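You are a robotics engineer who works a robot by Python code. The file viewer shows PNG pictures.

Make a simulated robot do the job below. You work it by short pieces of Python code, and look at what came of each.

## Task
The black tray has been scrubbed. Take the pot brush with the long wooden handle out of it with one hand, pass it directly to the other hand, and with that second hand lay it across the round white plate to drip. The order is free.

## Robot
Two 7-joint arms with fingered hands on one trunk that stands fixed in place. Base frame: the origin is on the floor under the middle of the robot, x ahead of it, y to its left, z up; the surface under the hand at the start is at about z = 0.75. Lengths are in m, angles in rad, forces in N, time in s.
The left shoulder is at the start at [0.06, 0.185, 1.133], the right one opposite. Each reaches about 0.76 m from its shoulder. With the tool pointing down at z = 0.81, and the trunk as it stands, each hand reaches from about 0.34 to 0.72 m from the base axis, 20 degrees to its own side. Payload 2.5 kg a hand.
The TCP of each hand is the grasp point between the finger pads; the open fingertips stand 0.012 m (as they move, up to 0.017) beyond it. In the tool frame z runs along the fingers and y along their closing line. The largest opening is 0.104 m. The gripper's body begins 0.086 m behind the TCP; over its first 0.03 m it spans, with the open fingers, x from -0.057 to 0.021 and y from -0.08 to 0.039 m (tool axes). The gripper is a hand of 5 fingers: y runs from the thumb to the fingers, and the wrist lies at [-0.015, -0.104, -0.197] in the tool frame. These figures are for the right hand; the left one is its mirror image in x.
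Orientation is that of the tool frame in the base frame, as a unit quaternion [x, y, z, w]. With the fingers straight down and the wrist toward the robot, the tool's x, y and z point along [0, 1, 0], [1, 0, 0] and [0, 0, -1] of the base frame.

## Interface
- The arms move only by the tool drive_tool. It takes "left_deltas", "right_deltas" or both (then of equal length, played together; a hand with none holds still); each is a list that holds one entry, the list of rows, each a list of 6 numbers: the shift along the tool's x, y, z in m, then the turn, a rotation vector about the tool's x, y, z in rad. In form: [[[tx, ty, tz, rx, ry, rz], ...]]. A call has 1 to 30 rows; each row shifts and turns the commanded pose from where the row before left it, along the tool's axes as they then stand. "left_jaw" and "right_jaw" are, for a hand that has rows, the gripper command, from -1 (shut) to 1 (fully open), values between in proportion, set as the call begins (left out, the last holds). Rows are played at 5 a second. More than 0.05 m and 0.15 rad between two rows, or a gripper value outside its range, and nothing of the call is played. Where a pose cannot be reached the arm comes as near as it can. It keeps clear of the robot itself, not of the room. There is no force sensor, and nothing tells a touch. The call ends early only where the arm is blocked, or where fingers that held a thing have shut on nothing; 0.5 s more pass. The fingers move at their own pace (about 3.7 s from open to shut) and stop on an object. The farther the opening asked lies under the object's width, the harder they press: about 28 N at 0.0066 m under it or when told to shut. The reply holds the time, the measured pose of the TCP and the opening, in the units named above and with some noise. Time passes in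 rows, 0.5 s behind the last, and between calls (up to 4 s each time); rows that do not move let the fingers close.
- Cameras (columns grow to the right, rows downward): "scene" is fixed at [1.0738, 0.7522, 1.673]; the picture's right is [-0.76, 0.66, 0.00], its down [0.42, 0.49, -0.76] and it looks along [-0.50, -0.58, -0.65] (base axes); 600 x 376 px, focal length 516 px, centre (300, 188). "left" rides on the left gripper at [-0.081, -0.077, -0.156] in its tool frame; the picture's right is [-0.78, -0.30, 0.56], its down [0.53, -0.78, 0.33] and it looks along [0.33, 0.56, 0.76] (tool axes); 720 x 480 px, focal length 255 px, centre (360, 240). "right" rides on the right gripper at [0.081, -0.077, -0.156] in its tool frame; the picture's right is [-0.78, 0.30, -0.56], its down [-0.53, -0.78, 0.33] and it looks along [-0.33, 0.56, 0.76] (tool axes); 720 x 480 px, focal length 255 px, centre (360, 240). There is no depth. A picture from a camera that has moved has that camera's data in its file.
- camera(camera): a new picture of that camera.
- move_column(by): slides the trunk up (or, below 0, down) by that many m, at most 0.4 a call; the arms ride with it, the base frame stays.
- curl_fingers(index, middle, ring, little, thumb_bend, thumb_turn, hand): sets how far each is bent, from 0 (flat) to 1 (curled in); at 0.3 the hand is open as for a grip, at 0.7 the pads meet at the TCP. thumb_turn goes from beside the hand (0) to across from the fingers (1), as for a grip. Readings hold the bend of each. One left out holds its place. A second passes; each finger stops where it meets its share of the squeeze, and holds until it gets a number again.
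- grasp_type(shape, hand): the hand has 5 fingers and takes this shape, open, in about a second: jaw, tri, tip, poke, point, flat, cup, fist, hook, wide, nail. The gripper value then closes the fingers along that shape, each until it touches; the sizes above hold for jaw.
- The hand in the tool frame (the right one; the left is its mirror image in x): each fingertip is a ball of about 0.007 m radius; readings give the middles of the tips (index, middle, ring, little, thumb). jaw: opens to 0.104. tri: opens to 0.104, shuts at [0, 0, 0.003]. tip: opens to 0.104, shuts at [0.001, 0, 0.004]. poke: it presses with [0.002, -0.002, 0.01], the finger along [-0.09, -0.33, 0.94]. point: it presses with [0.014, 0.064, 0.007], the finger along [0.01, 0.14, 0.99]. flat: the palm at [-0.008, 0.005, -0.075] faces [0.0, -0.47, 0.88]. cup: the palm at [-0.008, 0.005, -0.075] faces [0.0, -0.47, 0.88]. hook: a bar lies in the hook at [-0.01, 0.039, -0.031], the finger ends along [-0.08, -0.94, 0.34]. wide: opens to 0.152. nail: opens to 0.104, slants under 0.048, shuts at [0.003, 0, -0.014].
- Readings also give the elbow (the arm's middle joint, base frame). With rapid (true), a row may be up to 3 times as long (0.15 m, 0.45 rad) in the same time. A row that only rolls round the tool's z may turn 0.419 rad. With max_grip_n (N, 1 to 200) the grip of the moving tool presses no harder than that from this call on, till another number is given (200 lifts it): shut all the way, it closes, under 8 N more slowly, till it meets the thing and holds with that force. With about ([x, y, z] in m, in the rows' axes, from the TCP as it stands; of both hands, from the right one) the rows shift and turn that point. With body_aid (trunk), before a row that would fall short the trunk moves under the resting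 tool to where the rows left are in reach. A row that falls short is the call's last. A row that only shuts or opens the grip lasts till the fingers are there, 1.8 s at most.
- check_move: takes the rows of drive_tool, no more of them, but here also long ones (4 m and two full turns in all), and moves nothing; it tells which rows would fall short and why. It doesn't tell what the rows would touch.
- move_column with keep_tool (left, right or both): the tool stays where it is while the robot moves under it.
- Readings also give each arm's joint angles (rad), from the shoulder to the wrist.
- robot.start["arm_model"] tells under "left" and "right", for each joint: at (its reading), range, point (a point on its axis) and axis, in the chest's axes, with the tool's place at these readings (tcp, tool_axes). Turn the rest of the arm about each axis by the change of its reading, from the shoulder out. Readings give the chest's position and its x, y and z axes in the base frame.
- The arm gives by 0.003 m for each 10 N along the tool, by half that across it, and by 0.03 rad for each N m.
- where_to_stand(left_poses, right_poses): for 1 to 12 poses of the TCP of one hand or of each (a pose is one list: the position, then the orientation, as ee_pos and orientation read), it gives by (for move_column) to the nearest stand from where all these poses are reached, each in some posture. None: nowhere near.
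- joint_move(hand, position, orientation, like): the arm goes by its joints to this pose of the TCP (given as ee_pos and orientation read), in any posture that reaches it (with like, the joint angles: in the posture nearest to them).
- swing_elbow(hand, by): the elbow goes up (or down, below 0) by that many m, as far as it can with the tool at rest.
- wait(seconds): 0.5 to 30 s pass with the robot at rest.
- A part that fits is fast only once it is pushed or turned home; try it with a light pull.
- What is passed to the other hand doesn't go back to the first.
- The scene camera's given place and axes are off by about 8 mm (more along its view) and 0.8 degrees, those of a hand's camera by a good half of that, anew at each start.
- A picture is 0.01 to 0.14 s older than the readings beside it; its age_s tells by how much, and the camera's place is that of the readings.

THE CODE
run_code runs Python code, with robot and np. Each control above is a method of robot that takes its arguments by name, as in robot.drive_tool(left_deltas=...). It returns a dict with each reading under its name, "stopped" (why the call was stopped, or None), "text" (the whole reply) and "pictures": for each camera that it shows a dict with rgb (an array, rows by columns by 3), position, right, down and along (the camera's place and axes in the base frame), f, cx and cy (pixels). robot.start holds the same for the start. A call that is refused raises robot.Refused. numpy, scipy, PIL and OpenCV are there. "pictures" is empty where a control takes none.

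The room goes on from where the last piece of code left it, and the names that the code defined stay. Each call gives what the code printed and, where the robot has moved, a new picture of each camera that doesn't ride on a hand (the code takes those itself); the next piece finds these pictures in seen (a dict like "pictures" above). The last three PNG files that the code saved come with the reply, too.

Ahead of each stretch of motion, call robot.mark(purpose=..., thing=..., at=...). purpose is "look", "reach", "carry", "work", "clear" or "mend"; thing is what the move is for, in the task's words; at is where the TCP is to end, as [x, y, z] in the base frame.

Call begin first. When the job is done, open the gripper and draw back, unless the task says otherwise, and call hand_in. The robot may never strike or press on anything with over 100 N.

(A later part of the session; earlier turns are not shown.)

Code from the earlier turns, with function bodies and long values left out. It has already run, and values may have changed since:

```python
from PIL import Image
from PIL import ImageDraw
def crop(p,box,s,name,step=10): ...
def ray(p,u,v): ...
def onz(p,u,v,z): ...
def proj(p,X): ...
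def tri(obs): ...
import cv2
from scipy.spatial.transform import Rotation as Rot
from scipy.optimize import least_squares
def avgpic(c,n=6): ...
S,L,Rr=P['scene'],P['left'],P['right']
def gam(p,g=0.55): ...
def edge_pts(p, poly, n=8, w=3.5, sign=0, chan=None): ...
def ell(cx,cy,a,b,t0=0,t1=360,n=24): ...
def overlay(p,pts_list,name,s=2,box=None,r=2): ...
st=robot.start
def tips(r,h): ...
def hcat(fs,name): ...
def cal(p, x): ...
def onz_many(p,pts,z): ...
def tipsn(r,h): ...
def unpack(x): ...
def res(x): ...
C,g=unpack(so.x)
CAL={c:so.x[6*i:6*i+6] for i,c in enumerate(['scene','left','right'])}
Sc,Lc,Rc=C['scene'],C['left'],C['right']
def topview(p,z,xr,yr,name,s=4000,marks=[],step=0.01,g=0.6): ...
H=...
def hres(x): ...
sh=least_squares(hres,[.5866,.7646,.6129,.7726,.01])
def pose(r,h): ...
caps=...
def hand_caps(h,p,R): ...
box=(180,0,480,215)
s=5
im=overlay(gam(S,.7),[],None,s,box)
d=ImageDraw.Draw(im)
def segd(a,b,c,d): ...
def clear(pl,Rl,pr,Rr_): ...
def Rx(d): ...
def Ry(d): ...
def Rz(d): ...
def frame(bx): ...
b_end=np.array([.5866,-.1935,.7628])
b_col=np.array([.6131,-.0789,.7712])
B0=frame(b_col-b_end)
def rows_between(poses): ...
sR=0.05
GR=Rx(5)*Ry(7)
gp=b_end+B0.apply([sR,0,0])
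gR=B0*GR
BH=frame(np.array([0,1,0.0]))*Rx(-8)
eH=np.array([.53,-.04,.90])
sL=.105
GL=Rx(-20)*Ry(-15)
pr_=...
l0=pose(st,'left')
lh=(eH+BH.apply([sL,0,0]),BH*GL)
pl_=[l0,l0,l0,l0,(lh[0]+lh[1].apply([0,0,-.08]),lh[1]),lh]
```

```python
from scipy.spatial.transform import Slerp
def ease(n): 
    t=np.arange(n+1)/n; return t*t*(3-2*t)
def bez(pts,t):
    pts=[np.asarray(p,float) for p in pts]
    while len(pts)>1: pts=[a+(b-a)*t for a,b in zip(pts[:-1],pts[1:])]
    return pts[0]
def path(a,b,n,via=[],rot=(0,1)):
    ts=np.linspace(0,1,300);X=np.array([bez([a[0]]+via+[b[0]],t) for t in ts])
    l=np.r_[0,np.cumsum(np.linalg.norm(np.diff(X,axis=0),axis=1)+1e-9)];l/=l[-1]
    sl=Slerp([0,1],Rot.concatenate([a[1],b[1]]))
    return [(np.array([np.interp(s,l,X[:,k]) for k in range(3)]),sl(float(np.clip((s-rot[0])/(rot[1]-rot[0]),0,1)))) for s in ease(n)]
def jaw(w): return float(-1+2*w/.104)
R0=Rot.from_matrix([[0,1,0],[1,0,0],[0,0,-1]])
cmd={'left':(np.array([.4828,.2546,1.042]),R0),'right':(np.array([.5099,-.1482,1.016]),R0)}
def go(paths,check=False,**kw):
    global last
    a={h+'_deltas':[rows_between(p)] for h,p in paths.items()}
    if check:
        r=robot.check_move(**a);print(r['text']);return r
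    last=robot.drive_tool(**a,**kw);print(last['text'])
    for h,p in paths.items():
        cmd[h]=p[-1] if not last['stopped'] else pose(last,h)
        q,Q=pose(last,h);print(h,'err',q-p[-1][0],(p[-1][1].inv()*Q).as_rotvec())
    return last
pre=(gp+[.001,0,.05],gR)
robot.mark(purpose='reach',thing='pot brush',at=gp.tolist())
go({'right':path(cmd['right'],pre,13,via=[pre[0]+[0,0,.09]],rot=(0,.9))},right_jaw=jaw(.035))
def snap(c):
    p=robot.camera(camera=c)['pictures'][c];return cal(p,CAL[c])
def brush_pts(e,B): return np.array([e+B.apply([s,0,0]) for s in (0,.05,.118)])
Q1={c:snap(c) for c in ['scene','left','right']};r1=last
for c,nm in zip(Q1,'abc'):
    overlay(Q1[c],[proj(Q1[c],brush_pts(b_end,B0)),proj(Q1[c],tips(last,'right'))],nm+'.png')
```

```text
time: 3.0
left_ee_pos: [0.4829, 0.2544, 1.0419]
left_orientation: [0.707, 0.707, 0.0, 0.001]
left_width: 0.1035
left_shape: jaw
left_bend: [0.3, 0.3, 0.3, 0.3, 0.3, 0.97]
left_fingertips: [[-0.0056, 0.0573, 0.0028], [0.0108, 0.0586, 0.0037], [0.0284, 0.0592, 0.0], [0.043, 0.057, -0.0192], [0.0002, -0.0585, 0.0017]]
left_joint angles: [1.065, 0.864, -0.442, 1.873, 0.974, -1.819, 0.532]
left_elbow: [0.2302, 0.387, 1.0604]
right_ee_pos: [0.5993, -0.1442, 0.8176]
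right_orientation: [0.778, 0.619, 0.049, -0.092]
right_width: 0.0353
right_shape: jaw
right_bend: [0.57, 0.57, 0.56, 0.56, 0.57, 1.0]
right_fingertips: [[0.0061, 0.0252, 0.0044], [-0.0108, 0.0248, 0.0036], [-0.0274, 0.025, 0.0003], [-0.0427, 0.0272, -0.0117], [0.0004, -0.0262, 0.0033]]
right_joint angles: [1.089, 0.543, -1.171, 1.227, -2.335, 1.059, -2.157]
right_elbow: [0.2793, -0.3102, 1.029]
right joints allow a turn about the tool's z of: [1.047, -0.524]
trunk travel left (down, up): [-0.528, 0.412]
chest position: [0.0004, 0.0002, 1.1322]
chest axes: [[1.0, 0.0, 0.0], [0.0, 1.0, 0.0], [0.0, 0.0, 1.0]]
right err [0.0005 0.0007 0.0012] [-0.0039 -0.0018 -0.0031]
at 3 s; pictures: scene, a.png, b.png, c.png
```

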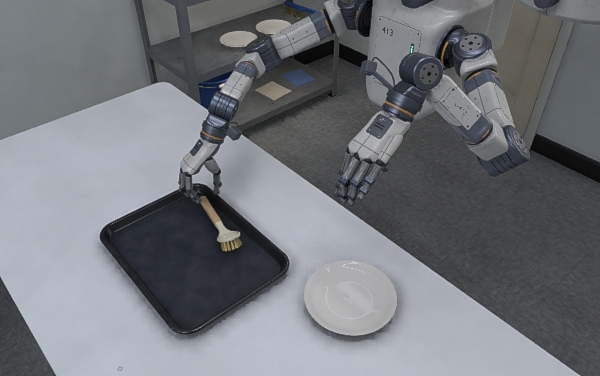

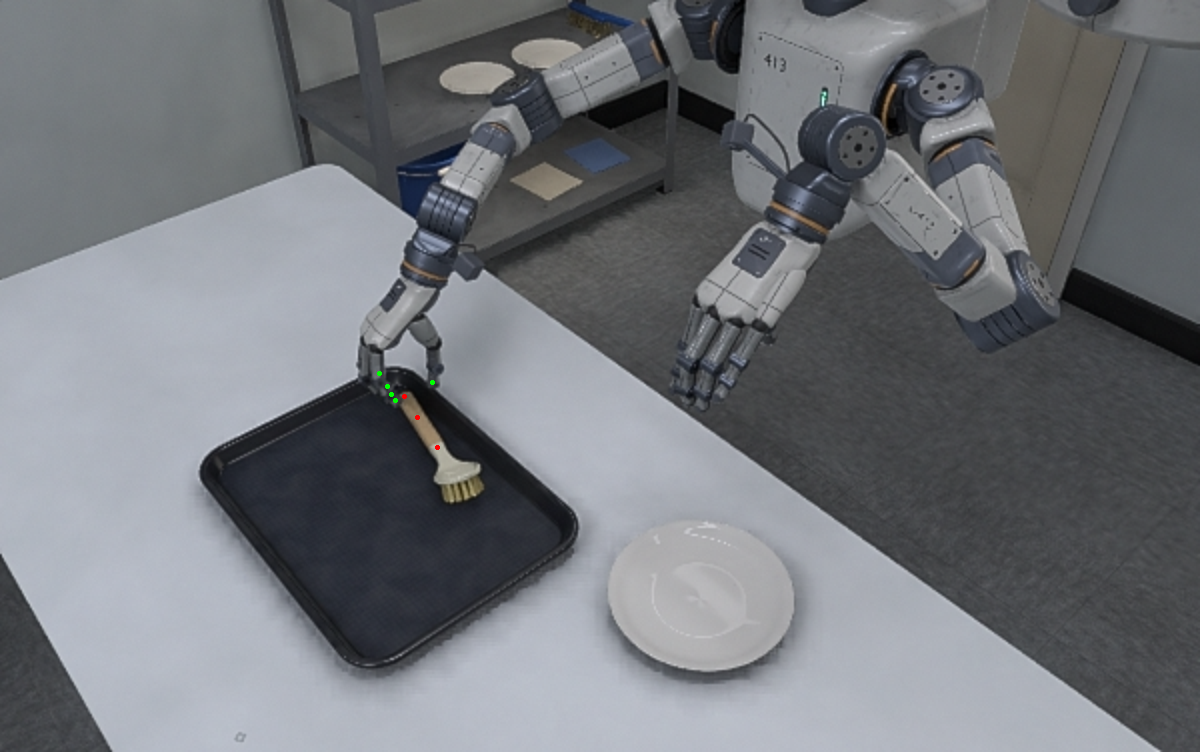

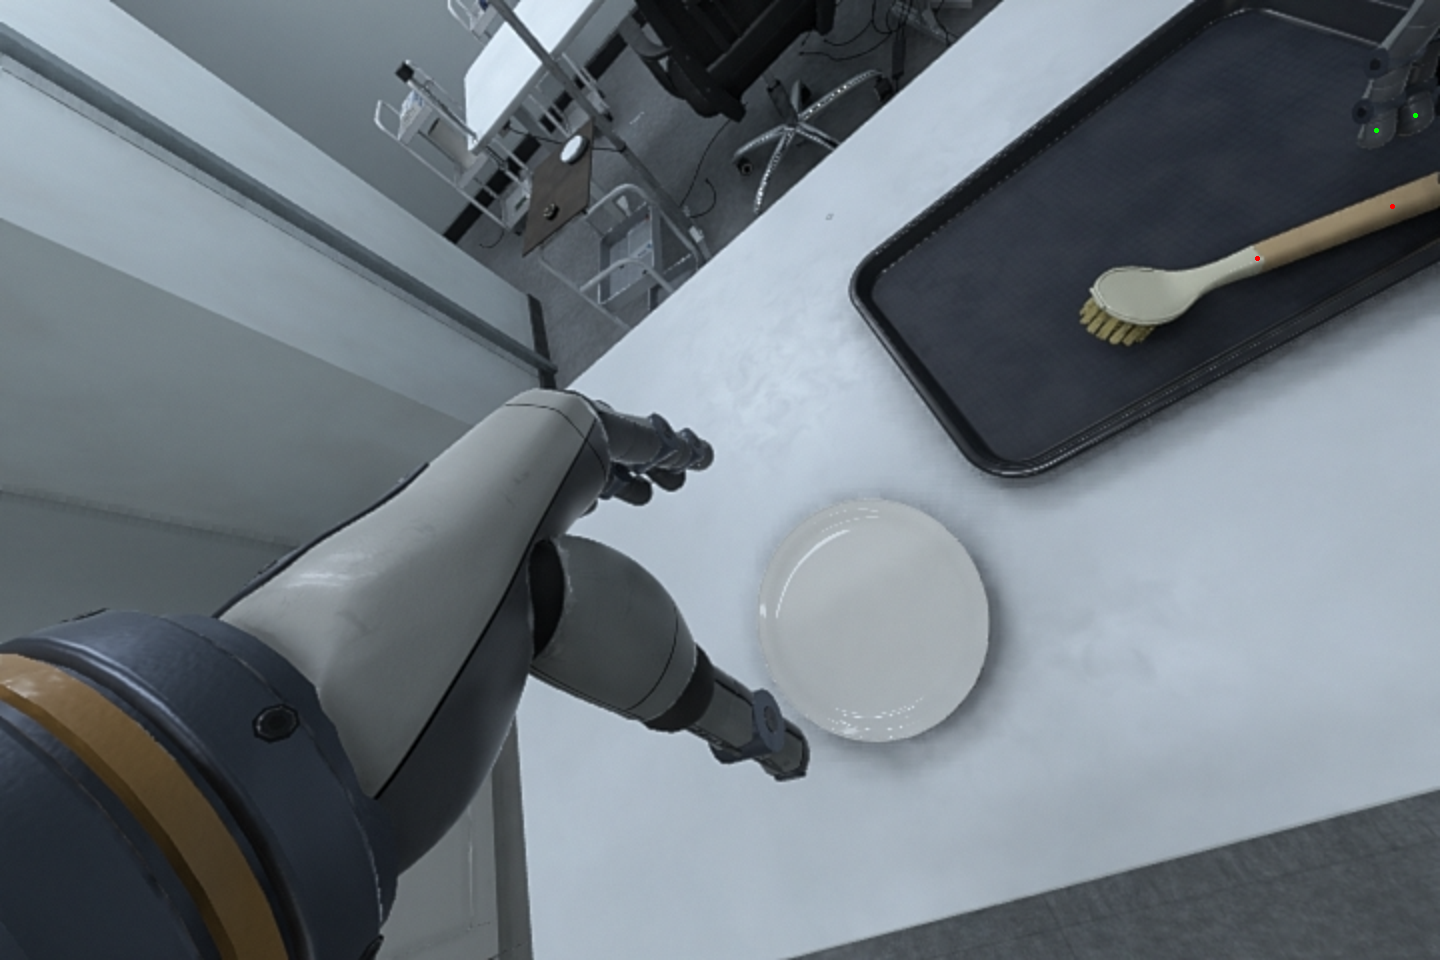

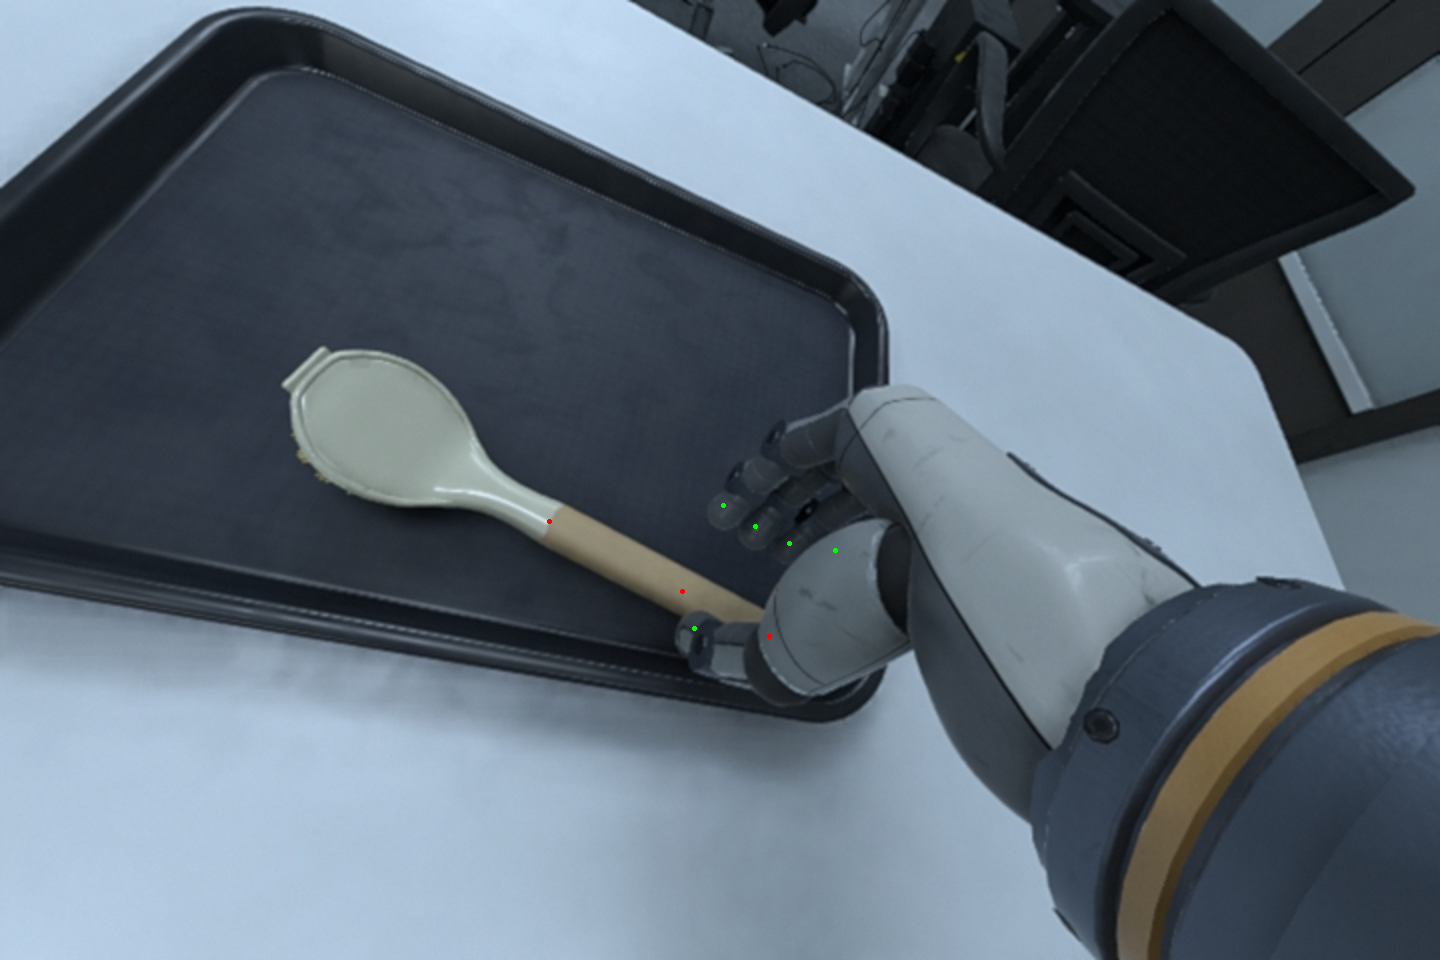

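```python
GR=Rx(2)*Ry(7);gR=B0*GR
gp2=np.array([gp[0]+.0005,gp[1],.7663])
robot.mark(purpose='reach',thing='pot brush',at=gp2.tolist())
go({'right':path(cmd['right'],(gp2,gR),6)})
print(tips(last,'right'))
e=pose(last,'right')[0]-gp2
if not last['stopped'] and np.linalg.norm(e)<.003:
    go({'right':[cmd['right']]*2},right_jaw=-1)
    print(tips(last,'right'))
Q2={c:snap(c) for c in ['scene','left','right']};r2=last
overlay(gam(Q2['scene'],.7),[proj(Sc,brush_pts(b_end,B0))],'a.png',7,(150,140,300,280))
overlay(gam(Q2['left'],.7),[proj(Q2['left'],brush_pts(b_end,B0))],'b.png',5,(500,0,720,200))
overlay(gam(Q2['right'],.7),[proj(Q2['right'],brush_pts(b_end,B0))],'c.png',3,(50,100,500,420))
```

```text
time: 4.5
left_ee_pos: [0.4827, 0.2545, 1.0421]
left_orientation: [0.707, 0.707, 0.0, 0.001]
left_width: 0.1035
left_shape: jaw
left_bend: [0.3, 0.3, 0.3, 0.3, 0.3, 0.97]
left_fingertips: [[-0.0056, 0.0573, 0.0028], [0.0108, 0.0586, 0.0037], [0.0284, 0.0592, 0.0], [0.043, 0.057, -0.0192], [0.0002, -0.0585, 0.0017]]
left_joint angles: [1.065, 0.864, -0.442, 1.873, 0.974, -1.819, 0.532]
left_elbow: [0.2302, 0.387, 1.0604]
right_ee_pos: [0.5995, -0.1445, 0.7681]
right_orientation: [0.779, 0.619, 0.065, -0.073]
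right_width: 0.0353
right_shape: jaw
right_bend: [0.57, 0.57, 0.57, 0.56, 0.57, 1.0]
right_fingertips: [[0.0061, 0.0252, 0.0044], [-0.0112, 0.0242, 0.0042], [-0.0274, 0.025, 0.0003], [-0.0427, 0.0272, -0.0117], [0.0004, -0.0262, 0.0033]]
right_joint angles: [1.0, 0.515, -1.21, 1.162, -2.452, 0.909, -2.091]
right_elbow: [0.269, -0.3007, 1.0038]
right joints allow a turn about the tool's z of: [1.047, -0.524]
trunk travel left (down, up): [-0.528, 0.412]
chest position: [0.0001, 0.0003, 1.1323]
chest axes: [[1.0, 0.0, 0.0003], [0.0, 1.0, -0.0001], [-0.0003, 0.0001, 1.0]]
right err [0.0012 0.0004 0.0018] [-0.0015 -0.0005 -0.0004]
[[ 0.6255 -0.1434  0.7641]
 [ 0.6206 -0.1598  0.761 ]
 [ 0.6177 -0.1762  0.7617]
 [ 0.6163 -0.1936  0.7705]
 [ 0.5741 -0.1376  0.7658]]
time: 6.4
left_ee_pos: [0.4828, 0.2544, 1.0421]
left_orientation: [0.707, 0.707, 0.0, 0.001]
left_width: 0.1035
left_shape: jaw
left_bend: [0.3, 0.3, 0.3, 0.3, 0.3, 0.97]
left_fingertips: [[-0.0056, 0.0573, 0.0028], [0.0108, 0.0586, 0.0037], [0.0284, 0.0592, 0.0], [0.043, 0.057, -0.0192], [0.0002, -0.0585, 0.0017]]
left_joint angles: [1.065, 0.864, -0.442, 1.873, 0.974, -1.819, 0.532]
left_elbow: [0.2302, 0.387, 1.0604]
right_ee_pos: [0.5985, -0.1455, 0.7682]
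right_orientation: [0.78, 0.619, 0.065, -0.074]
right_width: 0.0112
right_shape: jaw
right_bend: [0.65, 0.67, 0.67, 0.7, 0.63, 1.0]
right_fingertips: [[0.0082, 0.0131, 0.0035], [-0.0106, 0.0134, 0.0029], [-0.026, 0.0109, -0.0005], [-0.0428, 0.0091, -0.0117], [0.0019, -0.015, 0.0031]]
right_joint angles: [1.0, 0.517, -1.21, 1.164, -2.45, 0.911, -2.091]
right_elbow: [0.269, -0.3007, 1.0038]
right joints allow a turn about the tool's z of: [1.047, -0.524]
trunk travel left (down, up): [-0.528, 0.412]
chest position: [0.0002, 0.0003, 1.1322]
chest axes: [[1.0, 0.0, 0.0003], [0.0, 1.0, -0.0001], [-0.0003, 0.0001, 1.0]]
right err [ 0.0002 -0.0006  0.0019] [-0.0001  0.0006  0.001 ]
[[ 0.6131 -0.1399  0.7659]
 [ 0.6092 -0.1581  0.7628]
 [ 0.6032 -0.1729  0.7633]
 [ 0.5976 -0.1907  0.7711]
 [ 0.5843 -0.1397  0.7661]]
at 6 s; pictures: scene, a.png, b.png, c.png
```

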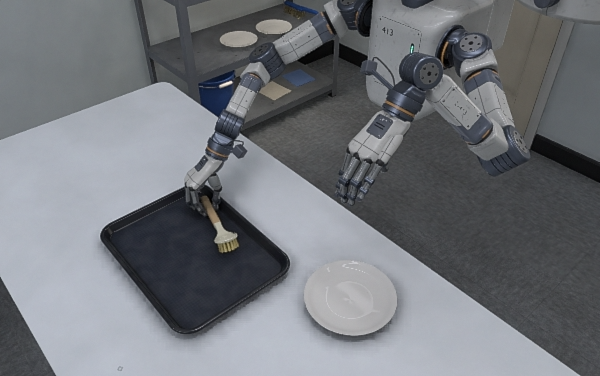

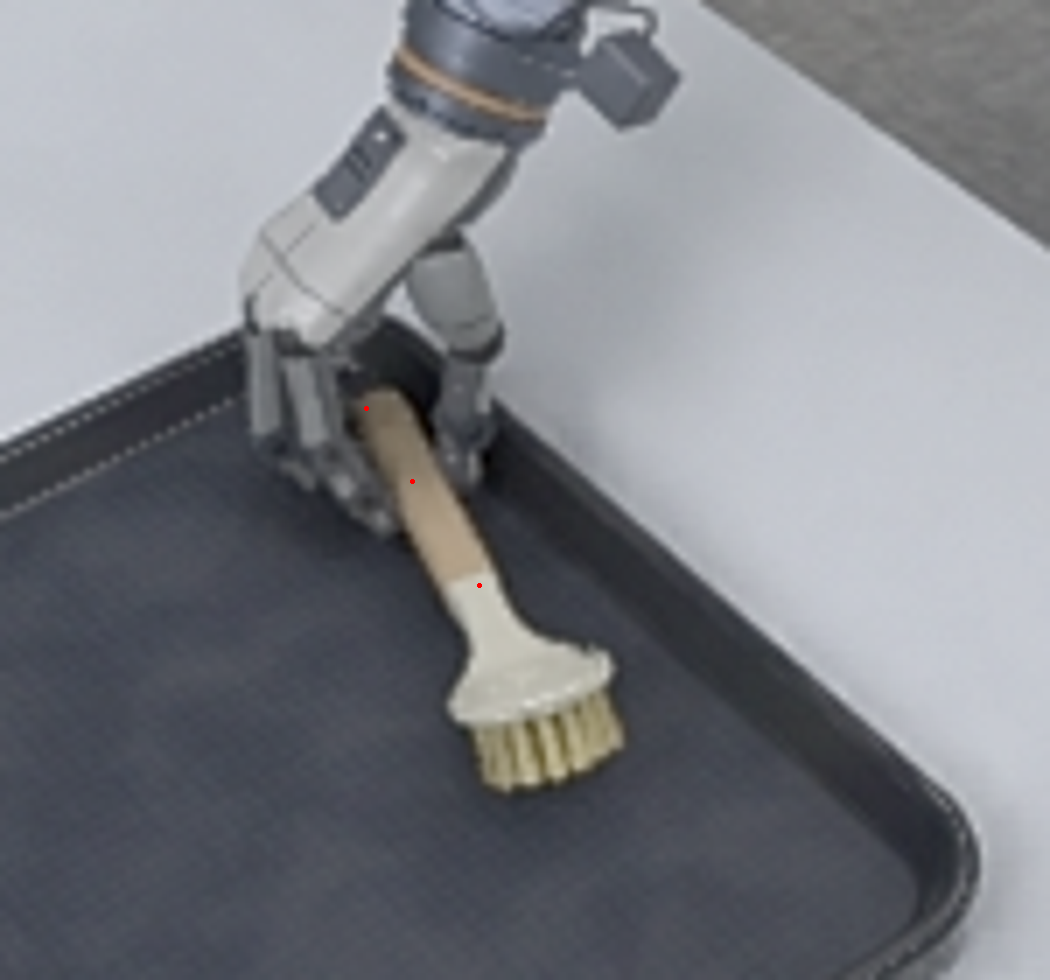

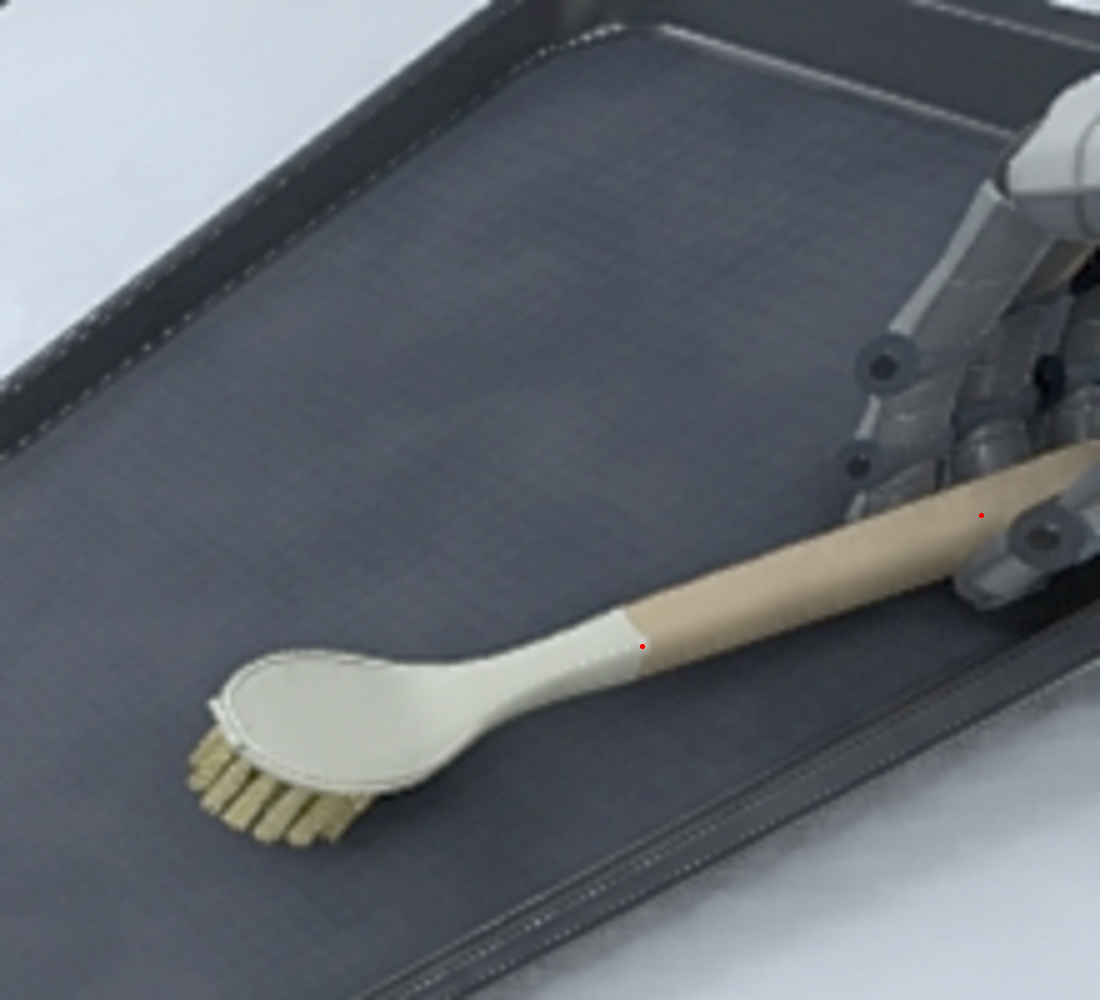

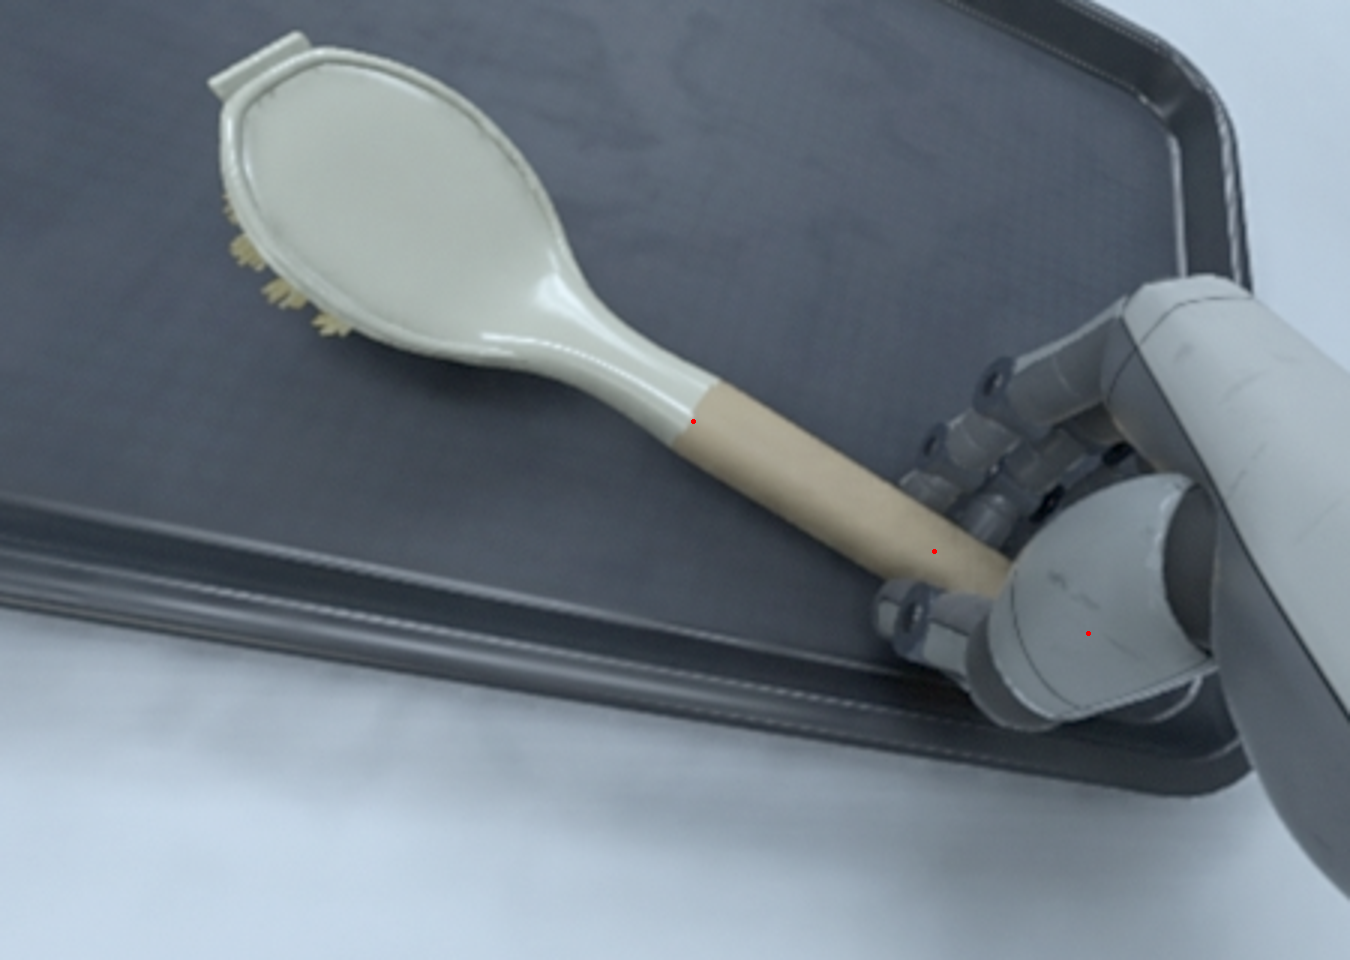

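```python
up=(gp2+[0,0,.06],gR)
robot.mark(purpose='carry',thing='pot brush',at=up[0].tolist())
go({'right':path(cmd['right'],up,6)})
Q3={c:snap(c) for c in ['scene','left','right']};r3=last
crop(gam(Q3['scene'],.7),(160,140,280,250),9,'a.png')
crop(gam(Q3['left'],.7),(520,0,720,200),5,'b.png')
overlay(gam(Q3['right'],.7),[proj(Q2['right'],brush_pts(b_end,B0))],'c.png',3,(50,100,500,420))
```

```text
time: 8.0
left_ee_pos: [0.483, 0.2544, 1.042]
left_orientation: [0.707, 0.707, 0.0, 0.001]
left_width: 0.1035
left_shape: jaw
left_bend: [0.3, 0.3, 0.3, 0.3, 0.3, 0.97]
left_fingertips: [[-0.0056, 0.0573, 0.0028], [0.0108, 0.0586, 0.0037], [0.0284, 0.0592, 0.0], [0.043, 0.057, -0.0192], [0.0002, -0.0585, 0.0017]]
left_joint angles: [1.066, 0.864, -0.442, 1.873, 0.974, -1.819, 0.532]
left_elbow: [0.2302, 0.387, 1.0604]
right_ee_pos: [0.5996, -0.1457, 0.8261]
right_orientation: [0.78, 0.618, 0.064, -0.074]
right_width: 0.011
right_shape: jaw
right_bend: [0.66, 0.67, 0.67, 0.7, 0.63, 1.0]
right_fingertips: [[0.0087, 0.0122, 0.0042], [-0.0106, 0.0134, 0.0029], [-0.026, 0.0109, -0.0005], [-0.0418, 0.009, -0.013], [0.0023, -0.016, 0.0037]]
right_joint angles: [1.075, 0.569, -1.152, 1.295, -2.396, 1.068, -2.112]
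right_elbow: [0.2703, -0.3127, 1.0259]
right joints allow a turn about the tool's z of: [1.222, -0.524]
trunk travel left (down, up): [-0.528, 0.412]
chest position: [0.0004, 0.0002, 1.1321]
chest axes: [[1.0, 0.0, 0.0], [0.0, 1.0, 0.0], [0.0, 0.0, 1.0]]
right err [ 0.0013 -0.0008 -0.0002] [ 0.001  -0.0008  0.0027]
at 8 s; pictures: scene, a.png, b.png, c.png
```

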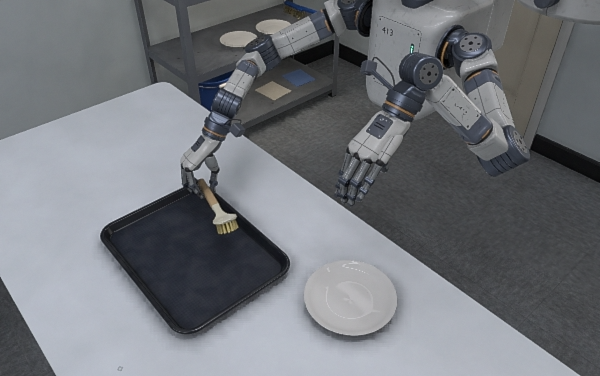

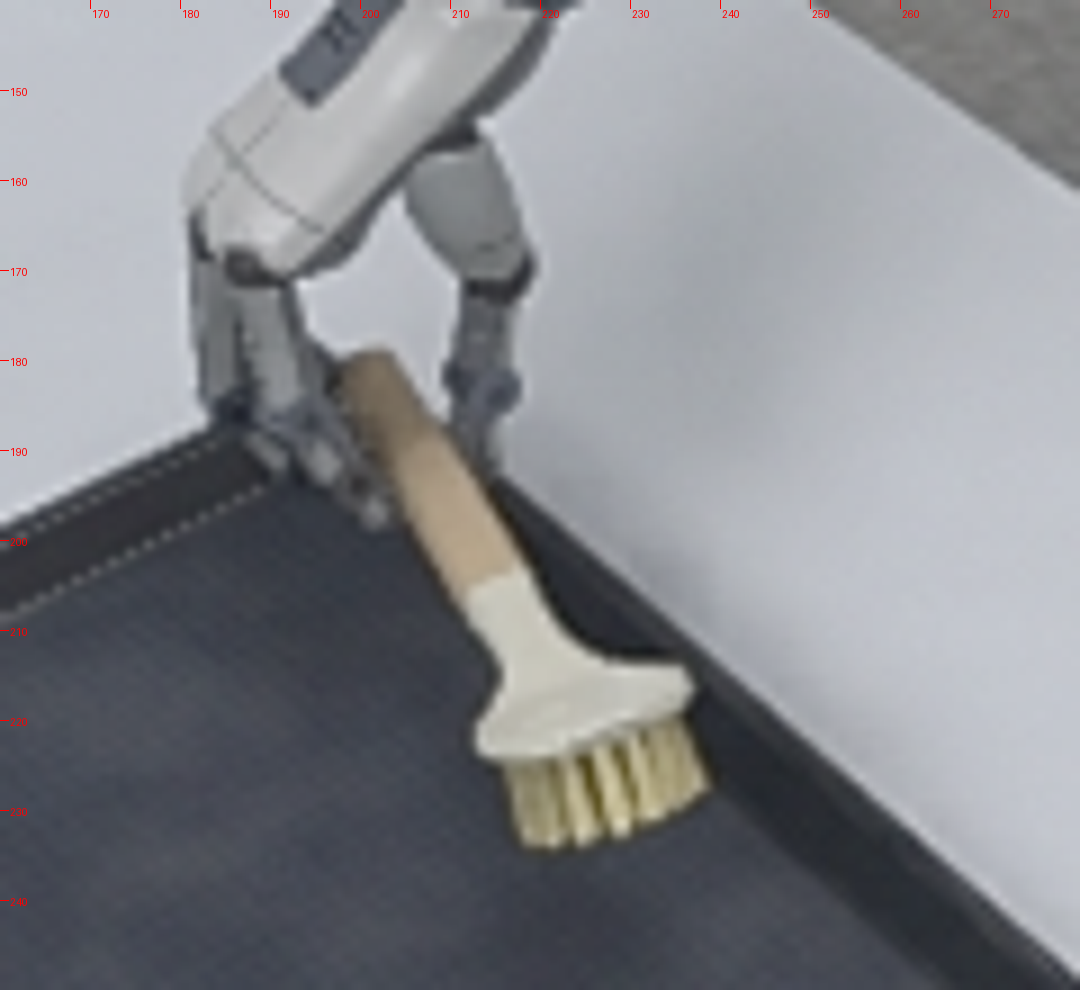

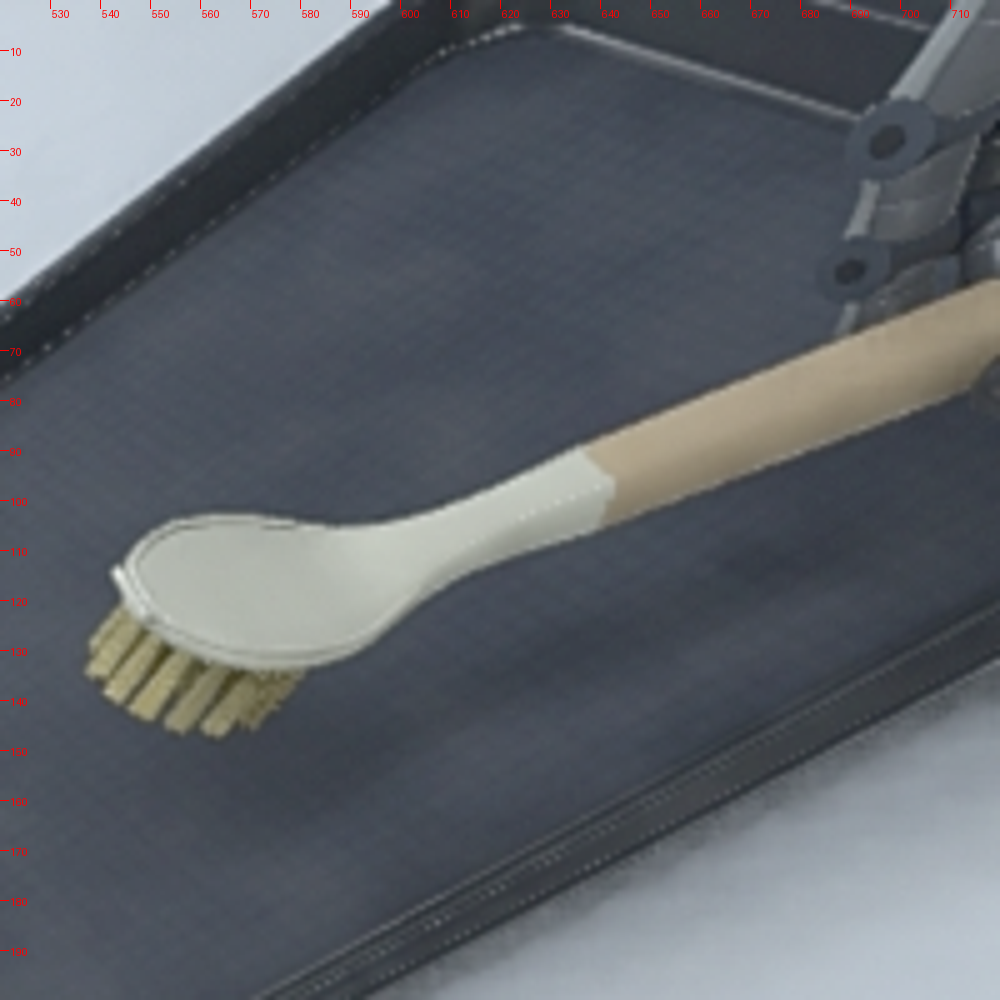

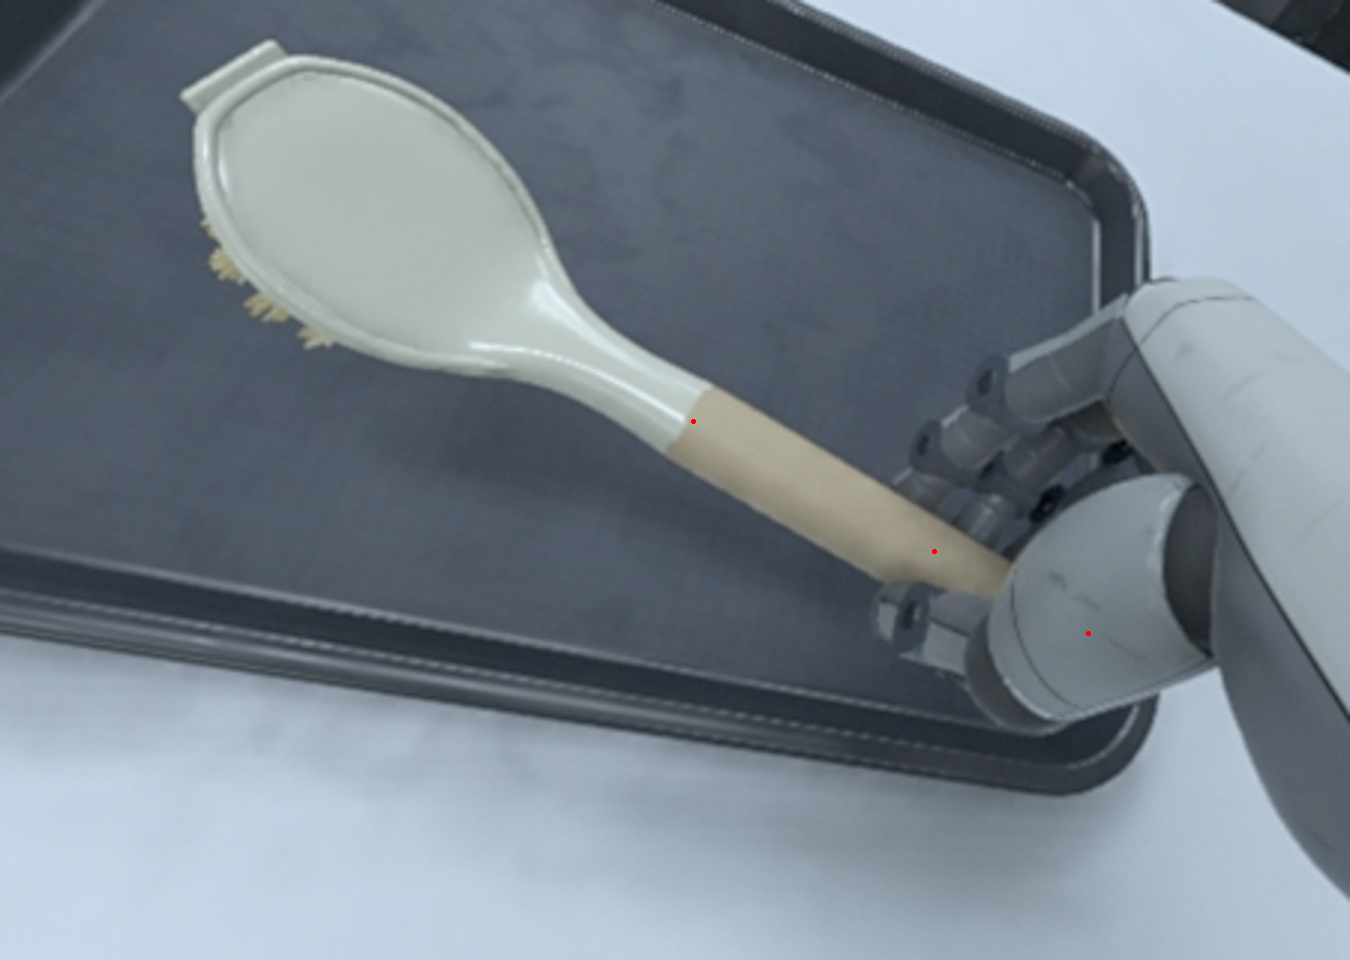

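```python
# brush key points in the brush frame
nA,_=tri([(Rc,224.5,180.7),(Q1['right'],162,174),(Lc,545.5,144.5)]);print(nA,_)
nB,_=tri([(Rc,214,186.7),(Q1['right'],141.7,192.5),(Lc,550.5,153.5)]);print(nB,_)
KP={'end':np.zeros(3),'col':np.array([.1175,0,0]),'nA':B0.inv().apply(nA-b_end),'nB':B0.inv().apply(nB-b_end)};print(KP)
def fit_brush(obs,e0,Bi):
    def f(x):
        B=Bi*Rot.from_rotvec(x[3:]);e=e0+x[:3]
        return np.concatenate([(proj(p,e+B.apply(KP[k]))-[u,v])/s for p,k,u,v,s in obs])
    s=least_squares(f,np.zeros(6),x_scale=.01);print('res',s.fun.round(1))
    return e0+s.x[:3],Bi*Rot.from_rotvec(s.x[3:])
q=Q3
e3,B3=fit_brush([(q['scene'],'end',200.8,181.5,1),(q['scene'],'col',215.5,205.3,1),(q['left'],'col',638.7,97,1),(q['left'],'nA',543,113.5,1),(q['left'],'nB',548.5,123.5,1),
 (q['right'],'col',50+688/3,100+420/3,1),(q['right'],'nA',50+272/3,100+43/3,1),(q['right'],'nB',50+183/3,100+96/3,1)],b_end+[0,0,.06],B0)
p,R=pose(r3,'right')
inR=(B3.inv().apply(p-e3),B3.inv()*R)
print(e3,B3.as_matrix(),inR[0],inR[1].as_euler('XYZ',degrees=True))
BH=frame(np.array([0.05,1,0.0]))*Rx(0);eH=np.array([.525,-.04,.88])
rH=(eH+BH.apply(inR[0]),BH*inR[1])
for pit in (-18,-22,-26):
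  for tl in (10,14):
    GL=Rx(pit)*Ry(-tl);sL=.104
    lH=(eH+BH.apply([sL,0,0])+(BH*GL).apply([0,0,.003]),BH*GL)
    print(pit,tl,[(float(a),b,c) for a,b,c in clear(*lH,*rH)[:3]])
```

```text
[0.6449 0.0122 0.8047] [array([0.2, 0.2]), array([-0.4, -0.6]), array([0. , 0.2])]
[0.6272 0.0169 0.8046] [array([0.3, 0.2]), array([-0.5, -1.1]), array([0.2, 0.4])]
{'end': array([0., 0., 0.]), 'col': array([0.1175, 0.    , 0.    ]), 'nA': array([ 0.216 ,  0.0105, -0.0266]), 'nB': array([ 0.2166, -0.0078, -0.0265])}
res [ 0.1 -0.2 -0.2  1.   0.3 -0.3  0.4 -0.1 -0.  -0.2 -0.6 -0.4  0.   0.3
 -0.  -0. ]
[ 0.5835 -0.1918  0.8201] [[ 0.2675  0.9633  0.0221]
 [ 0.96   -0.2684  0.0799]
 [ 0.0829 -0.0001 -0.9966]] [ 0.0491  0.0031 -0.002 ] [ 2.5374  6.1814 -2.3821]
-18 10 [(0.0124, 'cam', 'wrist'), (0.0196, 'cam', 'cuff'), (0.0218, 'idx2', 'idx2')]
-18 14 [(0.0176, 'cam', 'wrist'), (0.0213, 'idx2', 'idx2'), (0.0248, 'idx1', 'idx1')]
-22 10 [(0.0219, 'idx2', 'idx2'), (0.0232, 'idx1', 'idx1'), (0.0242, 'idx2', 'idx1')]
-22 14 [(0.0214, 'idx2', 'idx2'), (0.0252, 'idx1', 'idx1'), (0.0259, 'idx2', 'idx1')]
-26 10 [(0.022, 'idx2', 'idx2'), (0.0237, 'idx1', 'idx1'), (0.0247, 'idx2', 'idx1')]
-26 14 [(0.0216, 'idx2', 'idx2'), (0.0257, 'idx1', 'idx1'), (0.0265, 'idx2', 'idx1')]
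at 8 s; pictures: none, as the robot has not moved
```

```python
GL=Rx(-22)*Ry(-14);sL=.104
def left_at(e,B): return (e+B.apply([sL,0,0])+(B*GL).apply([0,0,.002]),B*GL)
lH=left_at(eH,BH);lpre=(lH[0]+lH[1].apply([0,0,-.055]),lH[1])
n=13
pR=path(cmd['right'],rH,n,via=[cmd['right'][0]+[-.02,.04,.05]])
pL=path(cmd['left'],lpre,n,via=[lpre[0]+lH[1].apply([0,0,-.05])+[0,.03,0]],rot=(0,.75))
cl=[clear(*a,*b)[0] for a,b in zip(pL,pR)];print(min(cl))
print(min(clear(*a,*rH)[0] for a in path(lpre,lH,8)))
ck=go({'left':pL+[lH],'right':pR+[rH]},check=True)
if min(cl)[0]>.025 and ck['text'].startswith('every row'):
    robot.mark(purpose='carry',thing='pot brush',at=rH[0].tolist())
    go({'left':pL,'right':pR},left_jaw=jaw(.044))
    Q4={c:snap(c) for c in ['scene','left','right']};r4=last
    def kp(e,B): return np.array([e+B.apply(v) for v in KP.values()])
    for c,nm,s,box in [('scene','a',5,(200,60,460,260)),('left','b',2,None),('right','c',2,None)]:
        overlay(gam(Q4[c],.8),[proj(Q4[c],kp(eH,BH)),proj(Q4[c],tips(last,'left'))],nm+'.png',s,box)
```

```text
(np.float64(0.0181), 'cuff', 'cam')
(np.float64(0.0181), 'cuff', 'cam')
every row is in reach
left fingertips at the last pose, as now bent (base frame): [[0.585, 0.054, 0.899], [0.588, 0.07, 0.895], [0.59, 0.088, 0.895], [0.583, 0.107, 0.908], [0.477, 0.066, 0.855]]
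right fingertips at the last pose, as now bent (base frame): [[0.543, 0.018, 0.879], [0.542, -0.002, 0.878], [0.541, -0.018, 0.879], [0.54, -0.034, 0.89], [0.515, 0.011, 0.88]]
at 8 s; pictures: scene
```

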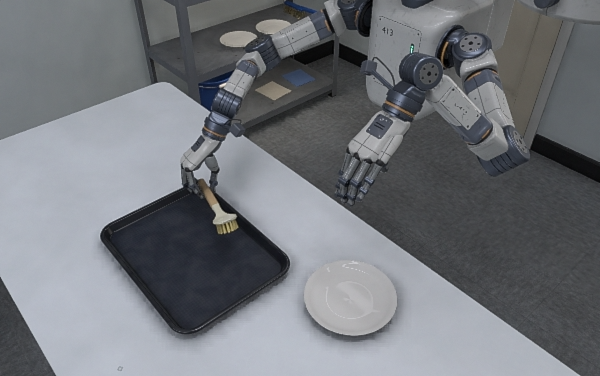

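```python
def kp(e,B): return np.array([e+B.apply(v) for v in KP.values()])
lpre=(lH[0]+lH[1].apply([.008,-.014,-.05]),lH[1])
pL=path(cmd['left'],lpre,n,via=[lpre[0]+lH[1].apply([0,-.015,-.04])+[0,.04,0]],rot=(0,.75))
cl=[clear(*a,*b)[0] for a,b in zip(pL,pR)];print(min(cl))
print(min(clear(*a,*rH)[0] for a in path(lpre,lH,8)))
ck=go({'left':pL+[lH],'right':pR+[rH]},check=True)
if min(cl)[0]>.025 and ck['text'].startswith('every row'):
    robot.mark(purpose='carry',thing='pot brush',at=rH[0].tolist())
    go({'left':pL,'right':pR},left_jaw=jaw(.044))
    Q4={c:snap(c) for c in ['scene','left','right']};r4=last
    for c,nm,s,box in [('scene','a',5,(200,60,460,260)),('left','b',2,None),('right','c',2,None)]:
        overlay(gam(Q4[c],.8),[proj(Q4[c],kp(eH,BH)),proj(Q4[c],tips(last,'left'))],nm+'.png',s,box)
```

```text
(np.float64(0.033), 'palm1', 'cam')
(np.float64(0.0217), 'idx2', 'idx2')
every row is in reach
left fingertips at the last pose, as now bent (base frame): [[0.584, 0.054, 0.899], [0.588, 0.07, 0.895], [0.59, 0.088, 0.895], [0.583, 0.107, 0.908], [0.477, 0.066, 0.855]]
right fingertips at the last pose, as now bent (base frame): [[0.543, 0.018, 0.879], [0.542, -0.002, 0.878], [0.541, -0.018, 0.879], [0.54, -0.034, 0.89], [0.515, 0.011, 0.88]]
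time: 11.0
left_ee_pos: [0.5003, 0.0827, 0.9169]
left_orientation: [0.722, 0.655, 0.042, 0.219]
left_width: 0.0426
left_shape: jaw
left_bend: [0.53, 0.53, 0.53, 0.53, 0.55, 1.0]
left_fingertips: [[-0.0059, 0.0299, 0.0039], [0.0103, 0.0293, 0.004], [0.028, 0.0299, 0.0004], [0.0413, 0.032, -0.0116], [-0.0001, -0.0305, 0.0032]]
left_joint angles: [0.503, 0.625, -0.618, 2.133, 0.295, -1.176, 0.887]
left_elbow: [0.1836, 0.3332, 0.9458]
right_ee_pos: [0.5309, 0.0092, 0.8807]
right_orientation: [0.71, 0.701, 0.023, -0.055]
right_width: 0.0109
right_shape: jaw
right_bend: [0.65, 0.66, 0.68, 0.7, 0.63, 1.0]
right_fingertips: [[0.0045, 0.0136, 0.0043], [-0.0099, 0.012, 0.0028], [-0.026, 0.0109, -0.0005], [-0.0428, 0.0086, -0.0128], [-0.0004, -0.0146, 0.0025]]
right_joint angles: [1.18, 0.312, -1.23, 1.531, -2.457, 1.403, -1.979]
right_elbow: [0.3052, -0.2524, 1.0422]
left joints allow a turn about the tool's z of: [3.84, -1.222]
right joints allow a turn about the tool's z of: [1.396, -0.698]
trunk travel left (down, up): [-0.528, 0.412]
chest position: [0.0016, 0.0002, 1.1339]
chest axes: [[1.0, 0.0, -0.0001], [0.0, 1.0, -0.0001], [0.0001, 0.0001, 1.0]]
left err [-0.0012 -0.002   0.0008] [ 0.0034 -0.0017 -0.0012]
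right err [ 0.0004  0.0003 -0.0013] [0.0059 0.0007 0.0023]
at 11 s; pictures: scene, a.png, b.png, c.png
```

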